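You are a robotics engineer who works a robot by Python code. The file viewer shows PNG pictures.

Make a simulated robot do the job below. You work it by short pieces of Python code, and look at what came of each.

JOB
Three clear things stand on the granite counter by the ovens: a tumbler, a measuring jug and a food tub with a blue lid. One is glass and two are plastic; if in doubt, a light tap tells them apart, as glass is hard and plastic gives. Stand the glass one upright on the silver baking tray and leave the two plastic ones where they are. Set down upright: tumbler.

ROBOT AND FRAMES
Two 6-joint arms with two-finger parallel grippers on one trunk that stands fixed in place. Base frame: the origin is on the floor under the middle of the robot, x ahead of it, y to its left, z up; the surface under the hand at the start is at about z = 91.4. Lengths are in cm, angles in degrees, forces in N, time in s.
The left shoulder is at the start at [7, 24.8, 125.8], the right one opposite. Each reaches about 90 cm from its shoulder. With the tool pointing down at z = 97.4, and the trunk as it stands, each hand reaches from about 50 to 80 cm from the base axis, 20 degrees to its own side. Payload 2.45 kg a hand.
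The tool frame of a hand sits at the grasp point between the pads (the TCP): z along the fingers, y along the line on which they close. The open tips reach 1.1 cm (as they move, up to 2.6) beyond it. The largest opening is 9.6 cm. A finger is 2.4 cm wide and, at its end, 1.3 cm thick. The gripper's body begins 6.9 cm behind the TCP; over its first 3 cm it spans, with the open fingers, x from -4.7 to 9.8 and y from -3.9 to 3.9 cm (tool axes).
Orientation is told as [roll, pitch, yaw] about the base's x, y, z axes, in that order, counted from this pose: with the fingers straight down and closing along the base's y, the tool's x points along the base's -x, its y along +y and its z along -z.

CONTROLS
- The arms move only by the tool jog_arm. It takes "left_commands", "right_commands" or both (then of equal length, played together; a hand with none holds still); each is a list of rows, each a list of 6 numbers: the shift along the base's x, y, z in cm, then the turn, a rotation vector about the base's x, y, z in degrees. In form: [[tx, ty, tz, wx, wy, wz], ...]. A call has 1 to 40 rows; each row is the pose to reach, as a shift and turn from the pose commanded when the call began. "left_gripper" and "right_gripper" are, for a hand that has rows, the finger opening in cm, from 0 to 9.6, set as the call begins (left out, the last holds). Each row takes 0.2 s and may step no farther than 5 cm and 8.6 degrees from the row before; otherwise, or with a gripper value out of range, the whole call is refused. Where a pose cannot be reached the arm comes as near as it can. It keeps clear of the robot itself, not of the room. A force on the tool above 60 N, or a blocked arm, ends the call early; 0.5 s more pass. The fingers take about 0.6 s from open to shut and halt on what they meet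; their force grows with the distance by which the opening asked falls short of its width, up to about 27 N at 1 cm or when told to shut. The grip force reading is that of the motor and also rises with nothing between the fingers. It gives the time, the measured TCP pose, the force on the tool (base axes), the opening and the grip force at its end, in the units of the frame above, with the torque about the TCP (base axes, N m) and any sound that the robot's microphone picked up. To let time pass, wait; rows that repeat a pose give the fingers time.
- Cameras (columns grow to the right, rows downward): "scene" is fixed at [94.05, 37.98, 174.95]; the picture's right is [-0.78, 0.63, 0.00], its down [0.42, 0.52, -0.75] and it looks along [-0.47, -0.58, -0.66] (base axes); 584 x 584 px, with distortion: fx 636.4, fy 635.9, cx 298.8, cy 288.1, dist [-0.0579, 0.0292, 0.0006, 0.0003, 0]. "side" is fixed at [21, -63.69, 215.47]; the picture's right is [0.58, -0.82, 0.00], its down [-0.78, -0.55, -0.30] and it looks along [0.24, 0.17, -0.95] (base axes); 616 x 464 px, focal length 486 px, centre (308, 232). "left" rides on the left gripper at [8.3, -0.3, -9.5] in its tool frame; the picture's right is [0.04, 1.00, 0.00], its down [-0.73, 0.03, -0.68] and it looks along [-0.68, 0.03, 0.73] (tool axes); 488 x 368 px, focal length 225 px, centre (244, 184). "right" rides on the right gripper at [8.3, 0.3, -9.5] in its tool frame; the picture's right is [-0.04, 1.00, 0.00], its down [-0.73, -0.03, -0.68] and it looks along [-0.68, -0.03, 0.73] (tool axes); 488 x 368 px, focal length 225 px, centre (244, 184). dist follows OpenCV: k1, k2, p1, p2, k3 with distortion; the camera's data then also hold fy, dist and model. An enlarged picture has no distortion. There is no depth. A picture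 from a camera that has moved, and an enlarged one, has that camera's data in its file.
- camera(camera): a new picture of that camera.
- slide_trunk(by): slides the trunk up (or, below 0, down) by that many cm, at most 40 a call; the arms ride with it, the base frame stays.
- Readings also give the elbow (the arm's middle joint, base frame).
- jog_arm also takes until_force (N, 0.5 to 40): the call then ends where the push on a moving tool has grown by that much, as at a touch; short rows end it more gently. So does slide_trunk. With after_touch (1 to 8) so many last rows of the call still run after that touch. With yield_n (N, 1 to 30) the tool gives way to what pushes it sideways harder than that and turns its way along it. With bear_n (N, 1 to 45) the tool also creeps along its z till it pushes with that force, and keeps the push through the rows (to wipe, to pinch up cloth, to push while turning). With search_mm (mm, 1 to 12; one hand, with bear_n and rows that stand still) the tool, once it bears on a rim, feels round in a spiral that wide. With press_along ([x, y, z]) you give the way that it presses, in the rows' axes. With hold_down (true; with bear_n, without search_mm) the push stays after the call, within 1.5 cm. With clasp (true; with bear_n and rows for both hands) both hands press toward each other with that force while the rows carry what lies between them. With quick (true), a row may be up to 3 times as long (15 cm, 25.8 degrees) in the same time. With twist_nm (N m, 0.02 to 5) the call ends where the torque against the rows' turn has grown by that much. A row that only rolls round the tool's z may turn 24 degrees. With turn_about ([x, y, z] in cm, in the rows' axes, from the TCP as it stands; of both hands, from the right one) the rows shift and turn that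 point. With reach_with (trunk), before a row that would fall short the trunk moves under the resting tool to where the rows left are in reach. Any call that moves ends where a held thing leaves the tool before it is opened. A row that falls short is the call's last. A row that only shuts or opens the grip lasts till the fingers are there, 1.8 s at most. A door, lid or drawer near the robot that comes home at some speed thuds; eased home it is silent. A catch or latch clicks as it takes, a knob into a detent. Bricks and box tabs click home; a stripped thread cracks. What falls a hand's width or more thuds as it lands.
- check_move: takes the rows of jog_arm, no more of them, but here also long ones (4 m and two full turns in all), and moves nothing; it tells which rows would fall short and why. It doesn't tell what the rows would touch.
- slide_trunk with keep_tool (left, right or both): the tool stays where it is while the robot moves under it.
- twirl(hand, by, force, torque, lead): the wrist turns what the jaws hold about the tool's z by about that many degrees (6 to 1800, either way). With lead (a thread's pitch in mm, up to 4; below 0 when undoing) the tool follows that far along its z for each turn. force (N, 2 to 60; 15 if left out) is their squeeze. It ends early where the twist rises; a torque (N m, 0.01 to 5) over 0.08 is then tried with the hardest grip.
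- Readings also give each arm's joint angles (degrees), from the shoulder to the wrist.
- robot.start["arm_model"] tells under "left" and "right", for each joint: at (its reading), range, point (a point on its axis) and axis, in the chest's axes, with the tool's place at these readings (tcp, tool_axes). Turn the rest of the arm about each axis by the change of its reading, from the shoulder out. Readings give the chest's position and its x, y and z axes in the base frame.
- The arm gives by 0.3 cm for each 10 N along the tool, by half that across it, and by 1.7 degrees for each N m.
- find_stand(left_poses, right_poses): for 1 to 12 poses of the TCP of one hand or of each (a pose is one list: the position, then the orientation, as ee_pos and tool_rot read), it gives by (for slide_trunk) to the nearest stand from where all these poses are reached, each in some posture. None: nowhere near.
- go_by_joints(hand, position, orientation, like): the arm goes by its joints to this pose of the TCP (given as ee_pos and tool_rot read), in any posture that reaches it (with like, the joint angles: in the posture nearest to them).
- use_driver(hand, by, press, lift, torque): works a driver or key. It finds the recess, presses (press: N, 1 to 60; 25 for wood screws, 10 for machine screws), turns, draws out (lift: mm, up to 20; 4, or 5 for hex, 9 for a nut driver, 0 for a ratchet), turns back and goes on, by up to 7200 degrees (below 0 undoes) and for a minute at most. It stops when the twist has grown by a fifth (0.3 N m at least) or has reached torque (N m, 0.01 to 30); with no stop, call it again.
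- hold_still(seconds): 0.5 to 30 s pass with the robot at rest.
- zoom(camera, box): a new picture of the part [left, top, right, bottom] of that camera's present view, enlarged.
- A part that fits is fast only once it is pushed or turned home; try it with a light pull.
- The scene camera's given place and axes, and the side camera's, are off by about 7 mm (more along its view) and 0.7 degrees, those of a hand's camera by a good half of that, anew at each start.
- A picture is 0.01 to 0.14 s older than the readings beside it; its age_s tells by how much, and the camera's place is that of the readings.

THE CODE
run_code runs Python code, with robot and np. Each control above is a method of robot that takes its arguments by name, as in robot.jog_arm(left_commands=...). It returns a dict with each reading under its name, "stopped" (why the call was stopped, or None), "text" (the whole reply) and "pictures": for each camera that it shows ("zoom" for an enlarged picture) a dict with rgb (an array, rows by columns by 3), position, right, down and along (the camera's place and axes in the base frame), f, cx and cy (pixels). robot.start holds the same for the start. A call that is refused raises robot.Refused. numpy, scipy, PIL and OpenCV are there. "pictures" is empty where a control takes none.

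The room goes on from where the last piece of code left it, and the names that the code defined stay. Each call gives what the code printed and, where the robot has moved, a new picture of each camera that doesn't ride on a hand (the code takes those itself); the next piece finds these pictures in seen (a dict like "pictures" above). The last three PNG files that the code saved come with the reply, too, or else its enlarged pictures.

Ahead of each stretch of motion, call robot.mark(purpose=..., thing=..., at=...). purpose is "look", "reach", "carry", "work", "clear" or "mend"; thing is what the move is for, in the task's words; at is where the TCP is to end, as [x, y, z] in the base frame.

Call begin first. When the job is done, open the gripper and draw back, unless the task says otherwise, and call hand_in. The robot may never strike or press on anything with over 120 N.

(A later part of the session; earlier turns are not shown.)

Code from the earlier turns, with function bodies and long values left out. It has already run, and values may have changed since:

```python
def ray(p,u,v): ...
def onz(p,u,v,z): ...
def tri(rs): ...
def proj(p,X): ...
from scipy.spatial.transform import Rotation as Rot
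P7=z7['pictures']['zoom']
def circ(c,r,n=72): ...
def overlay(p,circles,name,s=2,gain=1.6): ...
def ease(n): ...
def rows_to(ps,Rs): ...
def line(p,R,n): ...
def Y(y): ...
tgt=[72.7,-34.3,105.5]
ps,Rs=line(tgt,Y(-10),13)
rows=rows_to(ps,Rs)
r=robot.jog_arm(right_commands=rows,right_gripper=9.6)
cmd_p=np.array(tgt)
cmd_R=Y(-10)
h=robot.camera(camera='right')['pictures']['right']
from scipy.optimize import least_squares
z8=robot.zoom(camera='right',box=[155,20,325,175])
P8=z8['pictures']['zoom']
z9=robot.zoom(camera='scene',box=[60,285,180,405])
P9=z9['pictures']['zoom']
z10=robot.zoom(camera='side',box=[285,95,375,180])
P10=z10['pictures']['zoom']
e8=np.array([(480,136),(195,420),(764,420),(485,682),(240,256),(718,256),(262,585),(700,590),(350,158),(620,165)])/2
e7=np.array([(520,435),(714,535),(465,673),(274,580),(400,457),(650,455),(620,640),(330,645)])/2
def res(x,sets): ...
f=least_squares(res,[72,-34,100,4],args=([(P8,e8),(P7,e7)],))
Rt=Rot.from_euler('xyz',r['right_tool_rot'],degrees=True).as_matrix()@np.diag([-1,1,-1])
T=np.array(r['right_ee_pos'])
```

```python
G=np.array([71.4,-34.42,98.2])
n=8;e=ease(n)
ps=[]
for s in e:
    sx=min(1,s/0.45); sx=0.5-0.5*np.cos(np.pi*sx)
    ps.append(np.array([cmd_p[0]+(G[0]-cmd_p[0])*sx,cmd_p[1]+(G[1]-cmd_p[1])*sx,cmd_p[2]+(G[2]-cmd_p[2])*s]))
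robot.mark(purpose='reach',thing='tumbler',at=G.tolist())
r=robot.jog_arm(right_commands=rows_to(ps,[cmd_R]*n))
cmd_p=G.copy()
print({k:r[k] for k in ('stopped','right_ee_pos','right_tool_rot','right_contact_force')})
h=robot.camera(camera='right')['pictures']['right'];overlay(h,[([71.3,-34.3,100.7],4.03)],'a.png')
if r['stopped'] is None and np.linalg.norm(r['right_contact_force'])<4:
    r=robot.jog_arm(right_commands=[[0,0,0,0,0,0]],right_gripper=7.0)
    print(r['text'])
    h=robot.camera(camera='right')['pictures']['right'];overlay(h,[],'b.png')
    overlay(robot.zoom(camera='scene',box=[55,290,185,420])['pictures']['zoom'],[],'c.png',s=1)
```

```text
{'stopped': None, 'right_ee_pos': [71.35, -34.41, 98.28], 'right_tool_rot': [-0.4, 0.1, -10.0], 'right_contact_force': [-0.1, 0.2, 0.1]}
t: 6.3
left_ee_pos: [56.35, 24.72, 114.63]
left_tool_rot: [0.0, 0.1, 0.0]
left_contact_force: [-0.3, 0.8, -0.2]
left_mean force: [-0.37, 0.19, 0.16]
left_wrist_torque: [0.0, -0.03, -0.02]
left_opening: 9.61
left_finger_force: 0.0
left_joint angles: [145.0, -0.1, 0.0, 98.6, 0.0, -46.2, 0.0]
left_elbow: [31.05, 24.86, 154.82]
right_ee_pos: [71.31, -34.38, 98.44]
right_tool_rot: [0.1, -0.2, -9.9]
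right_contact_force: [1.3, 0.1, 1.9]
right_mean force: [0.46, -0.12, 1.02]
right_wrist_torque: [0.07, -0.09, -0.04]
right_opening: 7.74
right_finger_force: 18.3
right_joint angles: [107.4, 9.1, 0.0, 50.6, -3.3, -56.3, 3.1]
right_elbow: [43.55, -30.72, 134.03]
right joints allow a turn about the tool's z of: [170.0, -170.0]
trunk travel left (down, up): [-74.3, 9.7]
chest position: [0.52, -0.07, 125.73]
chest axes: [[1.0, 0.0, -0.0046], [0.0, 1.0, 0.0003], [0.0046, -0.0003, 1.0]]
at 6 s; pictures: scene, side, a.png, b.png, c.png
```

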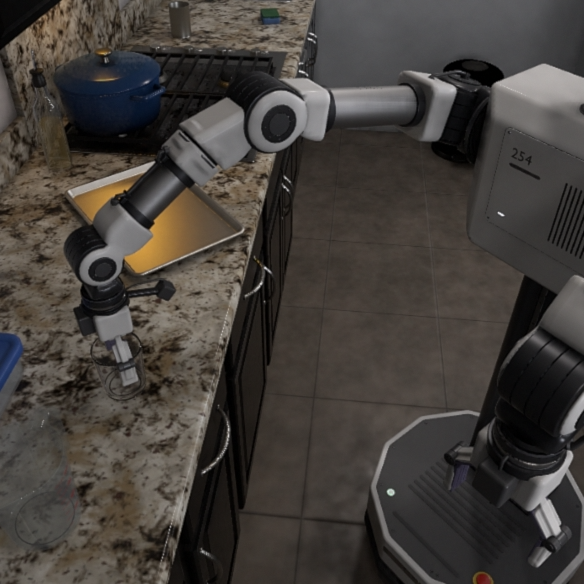

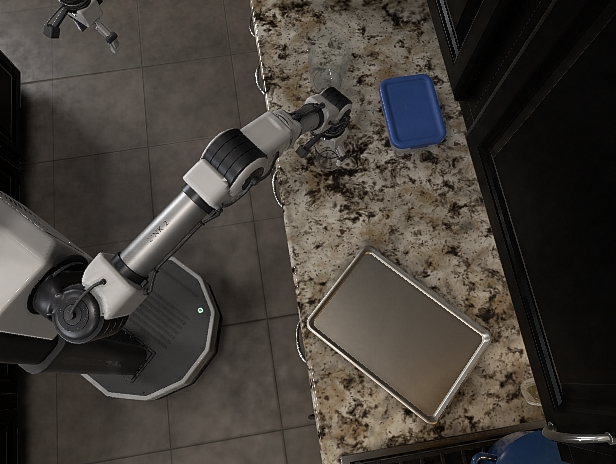

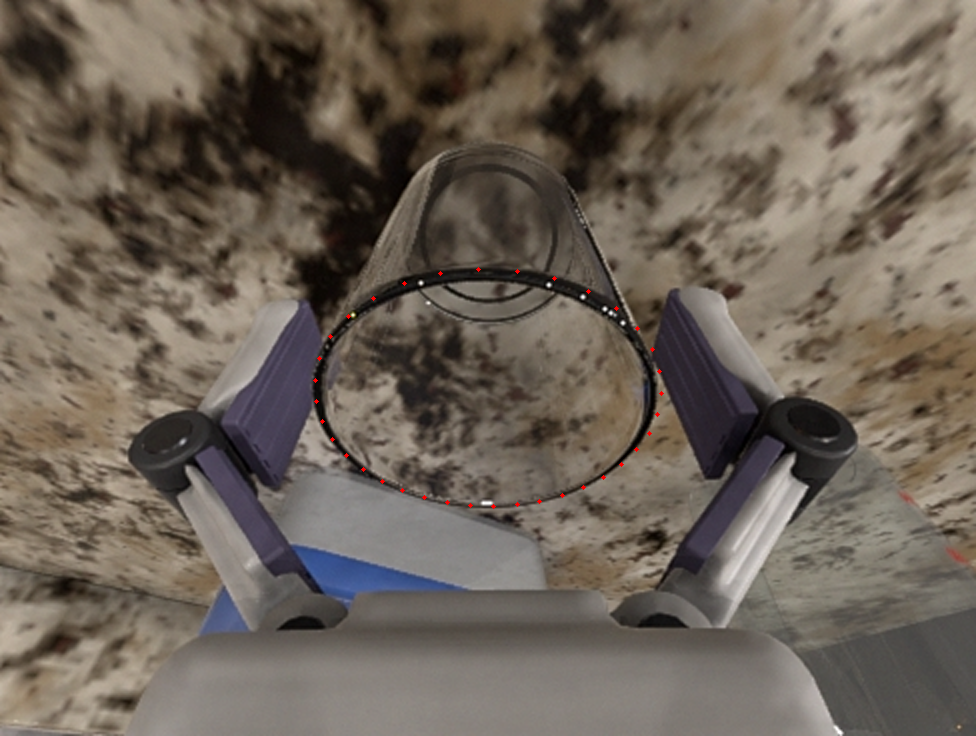

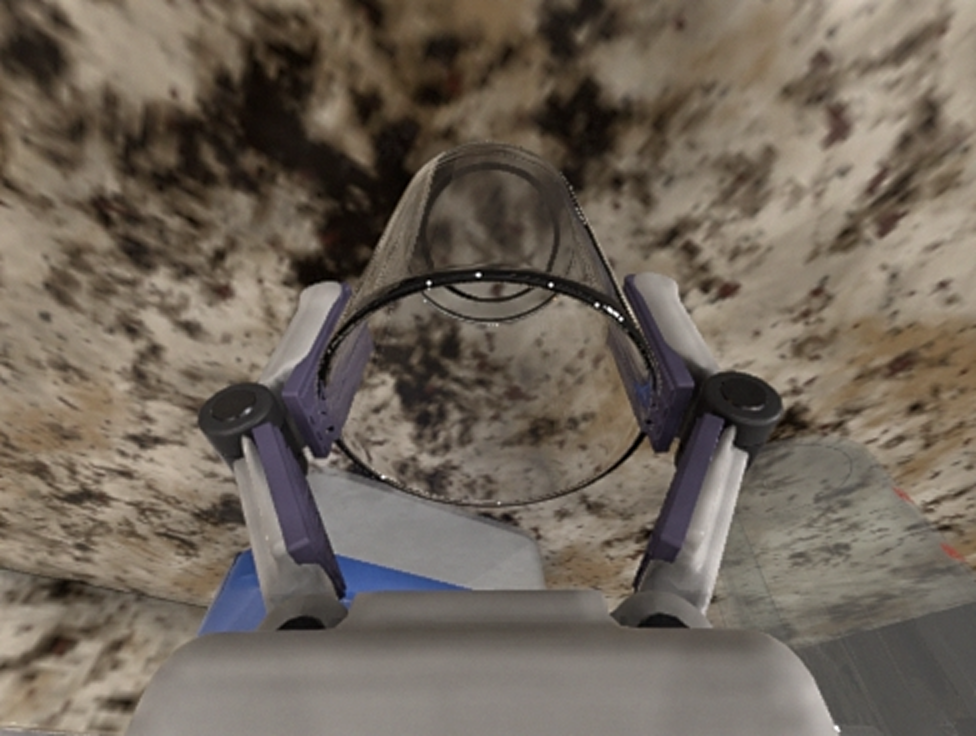

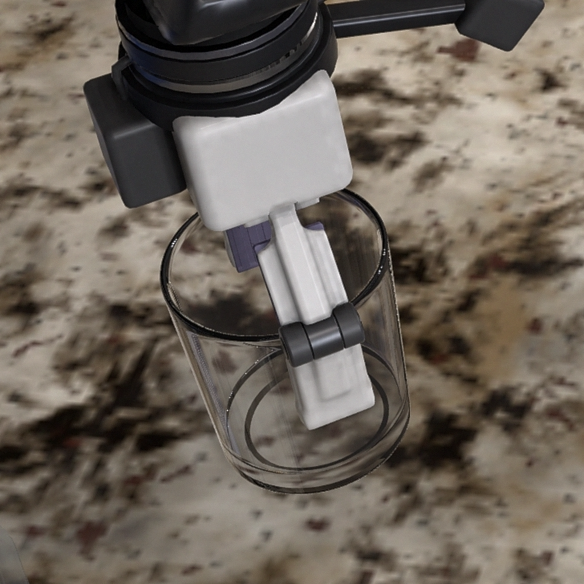

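```python
Pl=np.array([43.5,-73.0,98.4])
def sm(x):
    x=np.clip(x,0,1);return x*x*(3-2*x)
n=24;ps=[];Rs=[]
for i in range(1,n+1):
    t=i/n
    s=sm((t-0.1)/0.84)
    z=G[2]+7.0*sm(t/0.3)-(G[2]+7.0-100.0)*sm((t-0.7)/0.3)
    ps.append(np.array([G[0]+(Pl[0]-G[0])*s,G[1]+(Pl[1]-G[1])*s,z]));Rs.append(Y(-10-35*s))
print(np.round(ps,1))
rows=rows_to(ps,Rs)
c=robot.check_move(right_commands=rows);print(c['text'])
if 'every row is in reach' in c['text']:
    robot.mark(purpose='carry',thing='tumbler',at=Pl.tolist())
    r=robot.jog_arm(right_commands=rows)
    cmd_p=ps[-1].copy();cmd_R=Rs[-1]
    print(r['text'])
    h=robot.camera(camera='right')['pictures']['right'];overlay(h,[],'a.png',gain=1.2)
    overlay(robot.zoom(camera='scene',box=[60,100,260,300])['pictures']['zoom'],[],'b.png',s=1,gain=1.2)
```

```text
[[ 71.4 -34.4  98.6]
 [ 71.4 -34.4  99.5]
 [ 71.3 -34.5 100.8]
 [ 70.9 -35.1 102.3]
 [ 70.1 -36.2 103.6]
 [ 69.  -37.7 104.7]
 [ 67.7 -39.5 105.2]
 [ 66.1 -41.7 105.2]
 [ 64.4 -44.1 105.2]
 [ 62.5 -46.7 105.2]
 [ 60.5 -49.5 105.2]
 [ 58.4 -52.3 105.2]
 [ 56.4 -55.2 105.2]
 [ 54.3 -58.  105.2]
 [ 52.3 -60.8 105.2]
 [ 50.4 -63.4 105.2]
 [ 48.7 -65.8 105.2]
 [ 47.1 -68.  104.8]
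 [ 45.8 -69.8 104. ]
 [ 44.7 -71.3 103. ]
 [ 44.  -72.3 102. ]
 [ 43.6 -72.9 101. ]
 [ 43.5 -73.  100.3]
 [ 43.5 -73.  100. ]]
every row is in reach
t: 12.2
left_ee_pos: [56.43, 24.66, 114.68]
left_tool_rot: [0.0, 0.1, 0.0]
left_contact_force: [0.5, 0.1, -0.4]
left_wrist_torque: [-0.02, -0.01, -0.03]
left_opening: 9.61
left_finger_force: 0.1
left_joint angles: [144.7, 0.2, 0.0, 98.3, -0.2, -46.3, 0.0]
left_elbow: [31.18, 25.15, 154.8]
right_ee_pos: [43.41, -72.94, 100.19]
right_tool_rot: [-0.1, 0.3, -45.1]
right_contact_force: [0.3, -0.1, -2.5]
right_wrist_torque: [-0.01, 0.02, -0.01]
right_opening: 7.69
right_finger_force: 17.5
right_joint angles: [141.1, 68.4, 0.0, 69.2, -55.8, -61.0, 22.9]
right_elbow: [17.96, -59.74, 134.88]
right joints allow a turn about the tool's z of: [150.0, -190.0]
trunk travel left (down, up): [-74.3, 9.7]
chest position: [0.45, -0.35, 125.82]
chest axes: [[1.0, 0.0, -0.0036], [0.0, 1.0, 0.0023], [0.0036, -0.0023, 1.0]]
at 12 s; pictures: scene, side, a.png, b.png
```

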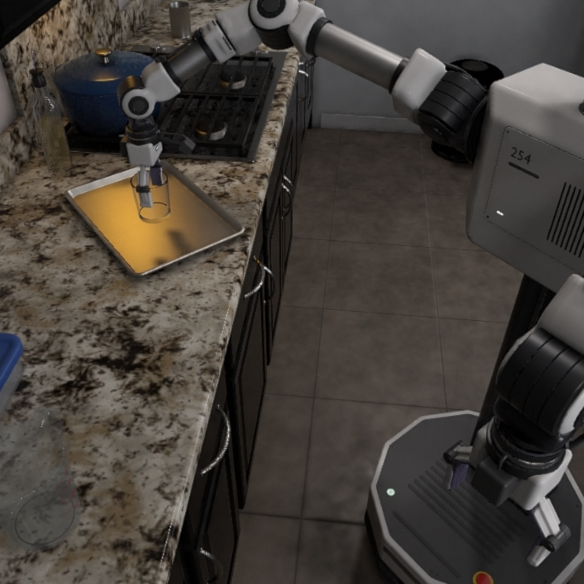

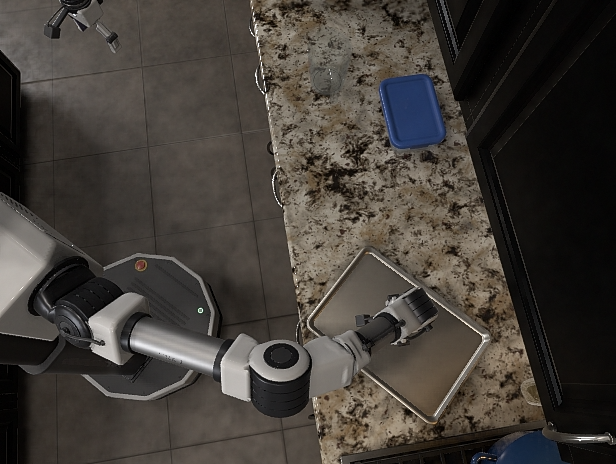

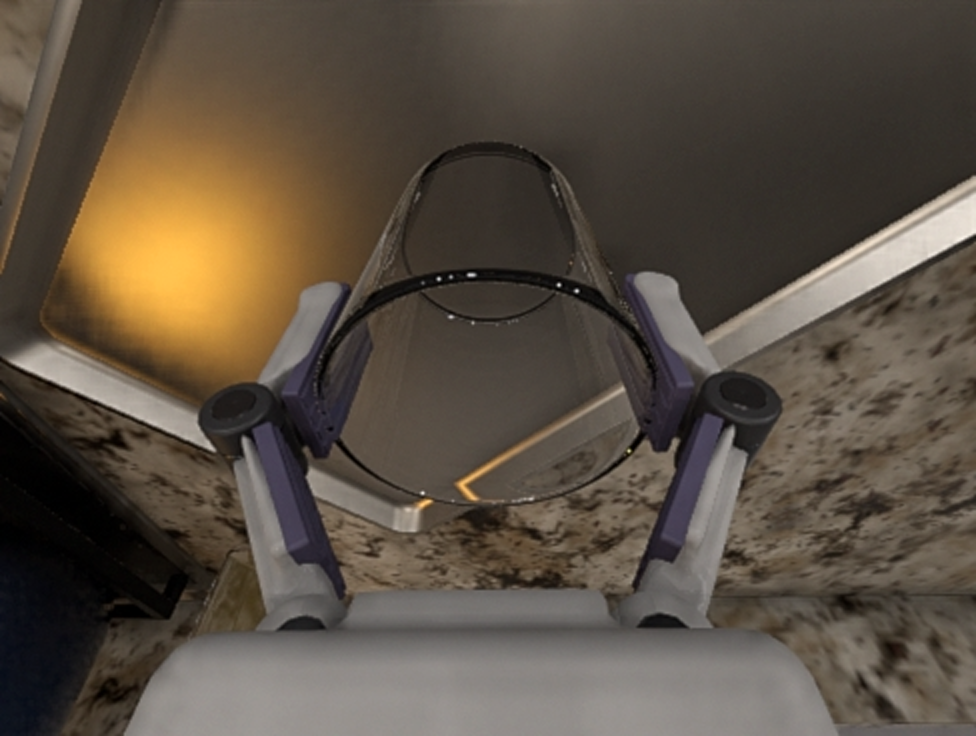

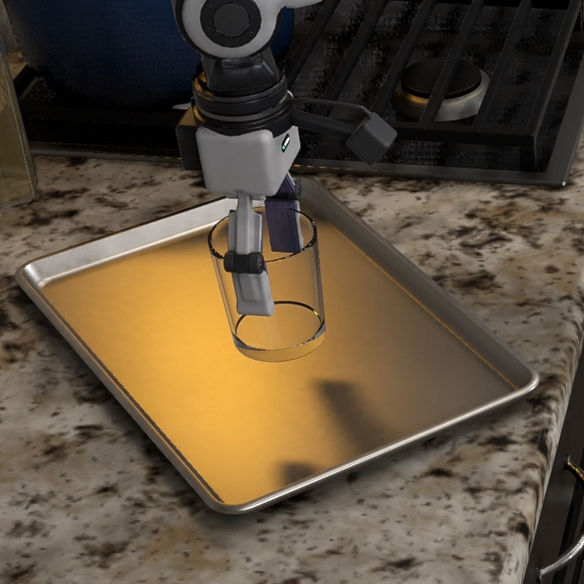

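```python
robot.mark(purpose='carry',thing='tumbler',at=[43.5,-73.0,98.4])
rows=[[0,0,-d,0,0,0] for d in (0.4,0.8,1.1,1.3,1.5,1.65,1.8,1.95,2.1,2.25,2.4)]
r=robot.jog_arm(right_commands=rows,until_force=3.0)
print(r['text'])
h=robot.camera(camera='right')['pictures']['right'];overlay(h,[],'a.png',gain=1.2)
```

```text
t: 14.0
left_ee_pos: [56.42, 24.65, 114.68]
left_tool_rot: [0.0, 0.1, 0.0]
left_contact_force: [1.1, 0.4, -1.4]
left_wrist_torque: [-0.02, 0.0, 0.0]
left_opening: 9.61
left_finger_force: 0.1
left_joint angles: [144.7, 0.1, 0.0, 98.3, -0.2, -46.3, 0.0]
left_elbow: [31.29, 25.05, 154.44]
right_ee_pos: [43.53, -73.06, 98.95]
right_tool_rot: [-0.1, 0.1, -45.1]
right_contact_force: [-1.1, -0.5, -1.4]
right_wrist_torque: [-0.03, -0.1, -0.01]
right_opening: 7.69
right_finger_force: 17.7
right_joint angles: [138.5, 68.0, 0.0, 68.8, -54.2, -58.8, 22.1]
right_elbow: [18.61, -59.67, 134.24]
right joints allow a turn about the tool's z of: [150.0, -190.0]
trunk travel left (down, up): [-74.3, 9.7]
chest position: [0.43, -0.35, 125.82]
chest axes: [[1.0, 0.0, -0.0035], [0.0, 1.0, 0.0023], [0.0035, -0.0023, 1.0]]
stopped in row 6 (right hand): the force on the tool changed by as much as was asked; the commanded pose now lies on the row's line, as far along as the tool got
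at 14 s; pictures: scene, side, a.png
```

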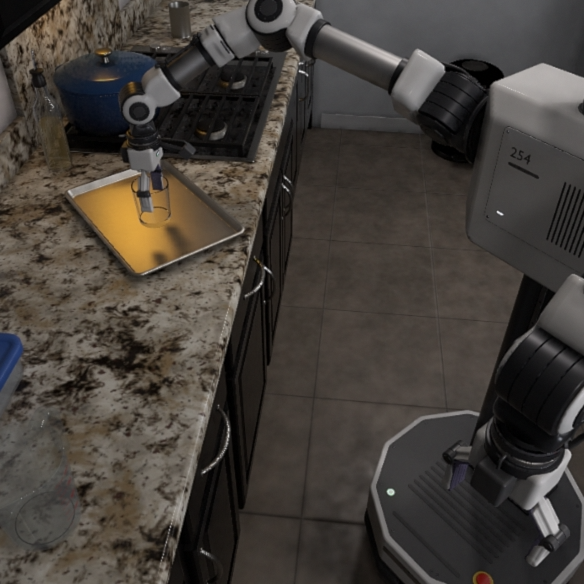

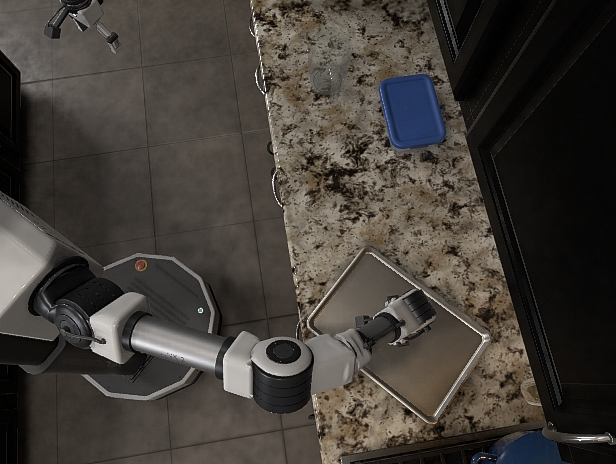

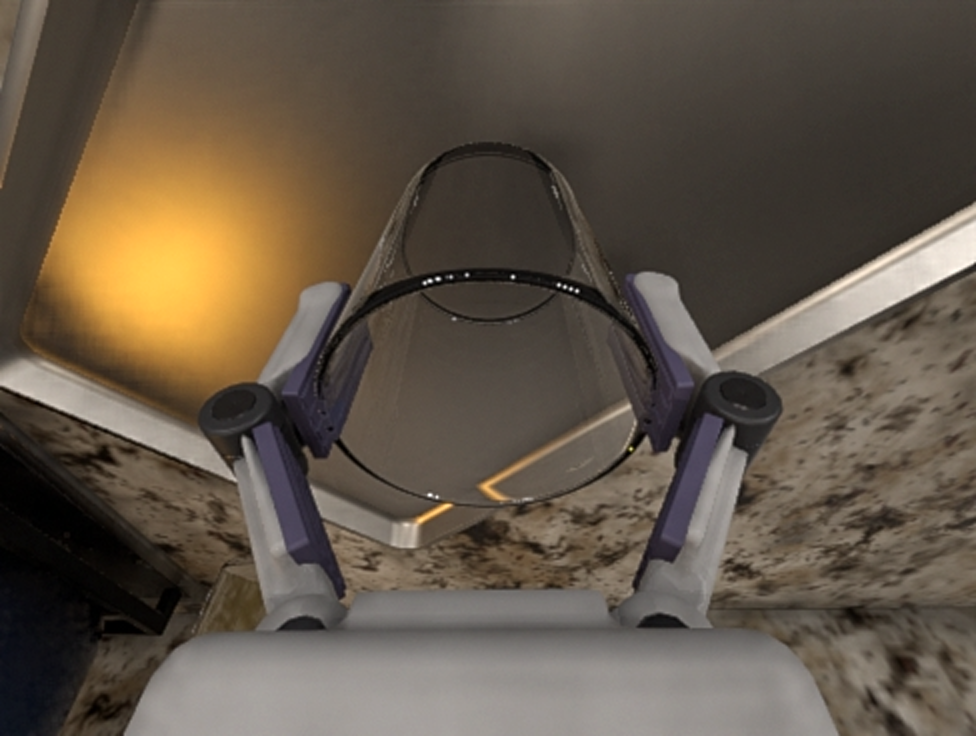

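```python
robot.mark(purpose='clear',thing='tumbler',at=[38.5,-61.0,112.0])
r=robot.jog_arm(right_commands=[[0,0,0,0,0,0]],right_gripper=9.6)
print({k:r[k] for k in ('stopped','right_ee_pos','right_opening','right_contact_force')})
h=robot.camera(camera='right')['pictures']['right'];overlay(h,[],'a.png',gain=1.2)
if r['right_opening']>9.3:
    n=11;rows=[]
    for i in range(1,n+1):
        t=i/n
        s=sm((t-0.36)/0.64)
        rows.append([float(-5*s),float(12*s),float(13*sm(t/0.85)),0,0,0])
    print(np.round(rows,1)[:,:3])
    r=robot.jog_arm(right_commands=rows)
    print(r['text'])
    h=robot.camera(camera='right')['pictures']['right'];overlay(h,[],'b.png',gain=1.2)
    overlay(robot.zoom(camera='scene',box=[60,100,260,300])['pictures']['zoom'],[],'c.png',s=1,gain=1.2)
```

```text
{'stopped': None, 'right_ee_pos': [43.41, -73.05, 98.77], 'right_opening': 9.58, 'right_contact_force': [-0.2, -0.5, 0.0]}
[[-0.   0.   0.4]
 [-0.   0.   1.5]
 [-0.   0.   3.2]
 [-0.   0.   5.1]
 [-0.3  0.7  7.2]
 [-1.   2.4  9.2]
 [-2.   4.8 10.9]
 [-3.   7.3 12.3]
 [-4.   9.6 12.9]
 [-4.7 11.3 13. ]
 [-5.  12.  13. ]]
t: 16.6
left_ee_pos: [56.42, 24.65, 114.69]
left_tool_rot: [0.0, 0.1, 0.0]
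left_contact_force: [-0.6, 0.1, 0.7]
left_wrist_torque: [0.04, -0.05, 0.03]
left_opening: 9.61
left_finger_force: 0.1
left_joint angles: [144.6, 0.1, 0.0, 98.1, -0.1, -46.4, 0.0]
left_elbow: [31.29, 25.05, 154.44]
right_ee_pos: [41.96, -68.82, 109.1]
right_tool_rot: [-0.3, 0.1, -45.0]
right_contact_force: [1.4, 0.1, -0.3]
right_wrist_torque: [-0.01, 0.05, 0.0]
right_opening: 9.58
right_finger_force: 0.0
right_joint angles: [170.4, 77.2, 0.0, 82.4, -76.5, -82.3, 37.7]
right_elbow: [11.6, -61.59, 133.57]
right hand out of reach, approached as far as the arm can: row 7 (row 7: joint 1 at its end (1 is at the shoulder); short by 1.2 cm and 0.0 degrees)
right joints allow a turn about the tool's z of: [130.0, -210.0]
trunk travel left (down, up): [-74.3, 9.7]
chest position: [0.25, -0.26, 125.84]
chest axes: [[1.0, 0.0002, -0.003], [-0.0001, 1.0, 0.0022], [0.003, -0.0022, 1.0]]
at 17 s; pictures: scene, side, a.png, b.png, c.png
```

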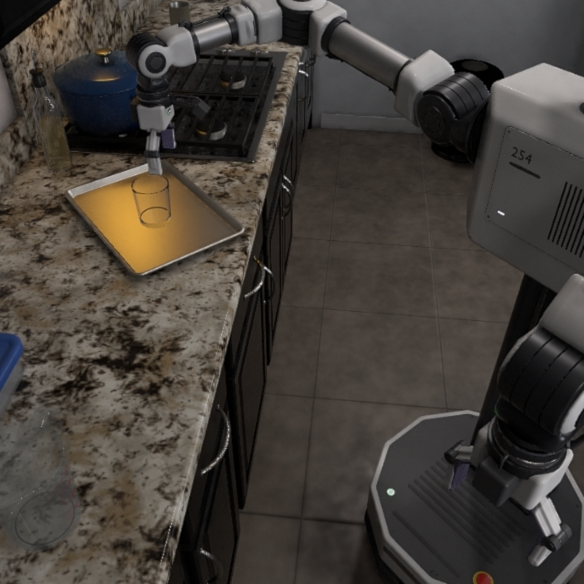

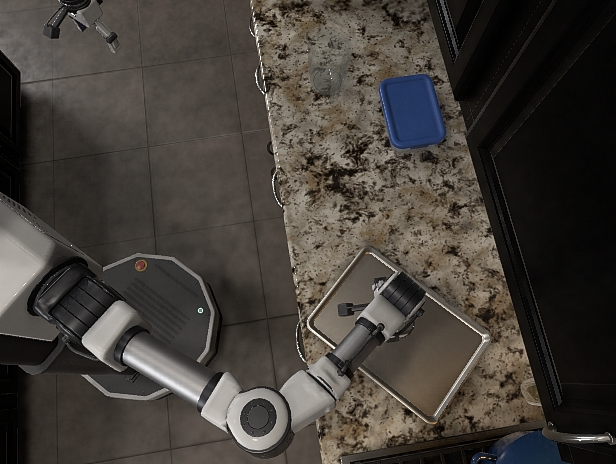

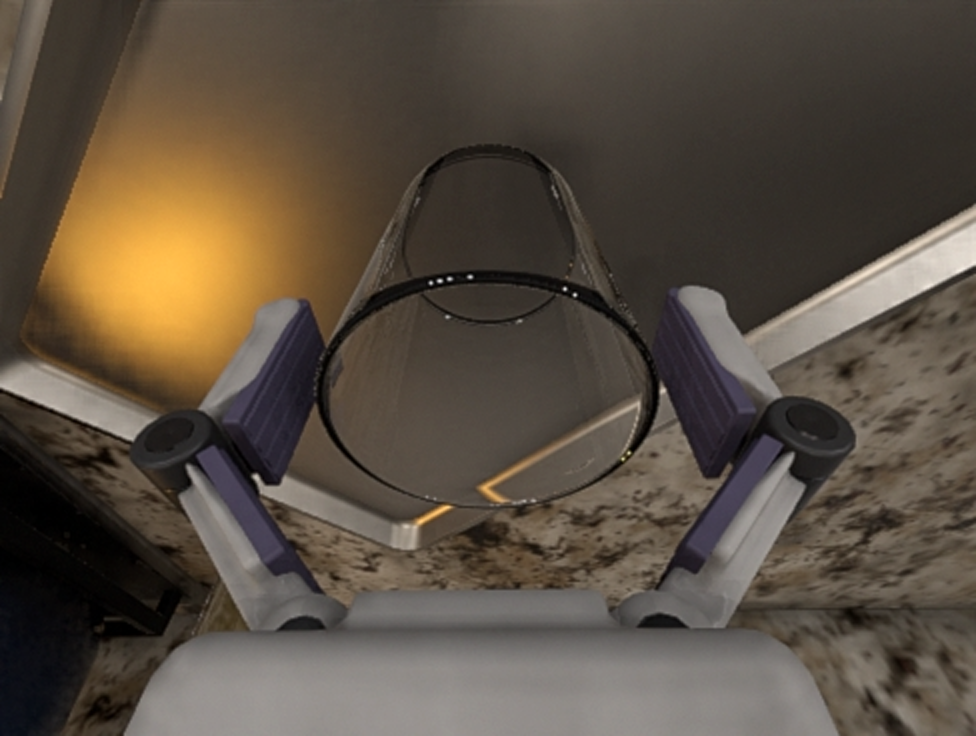

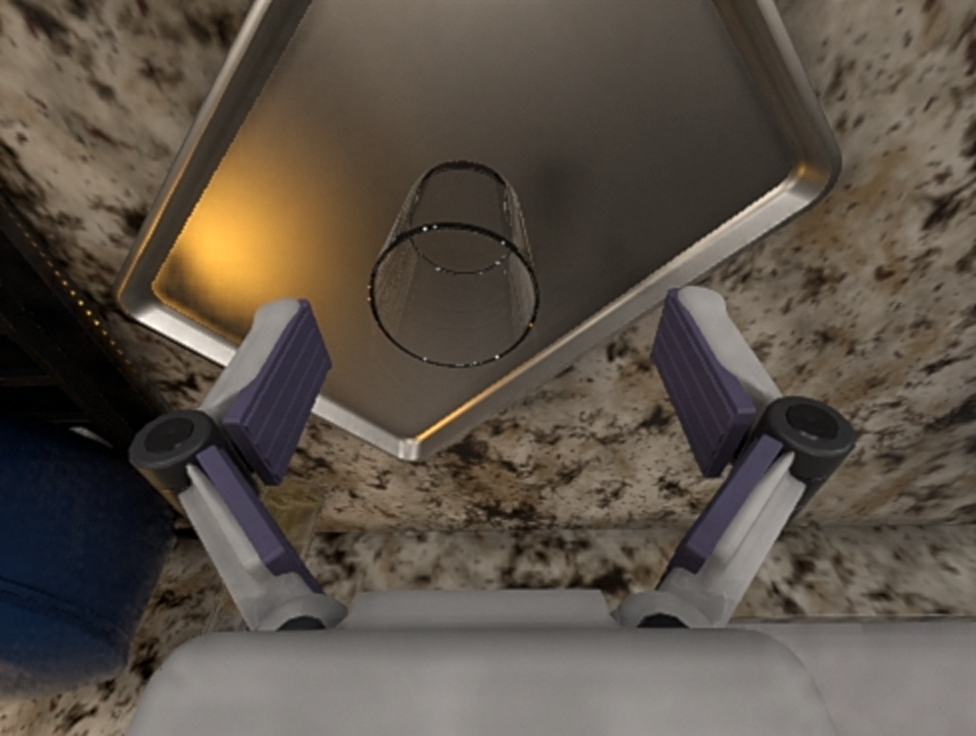

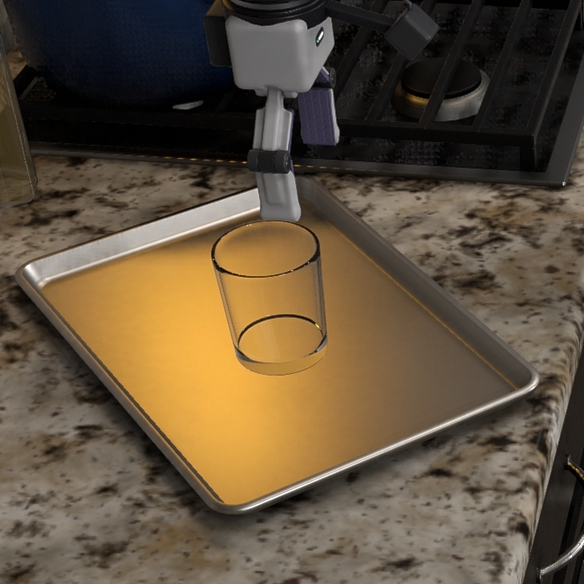

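Request:
hand_in()

```text
Handed in.
```

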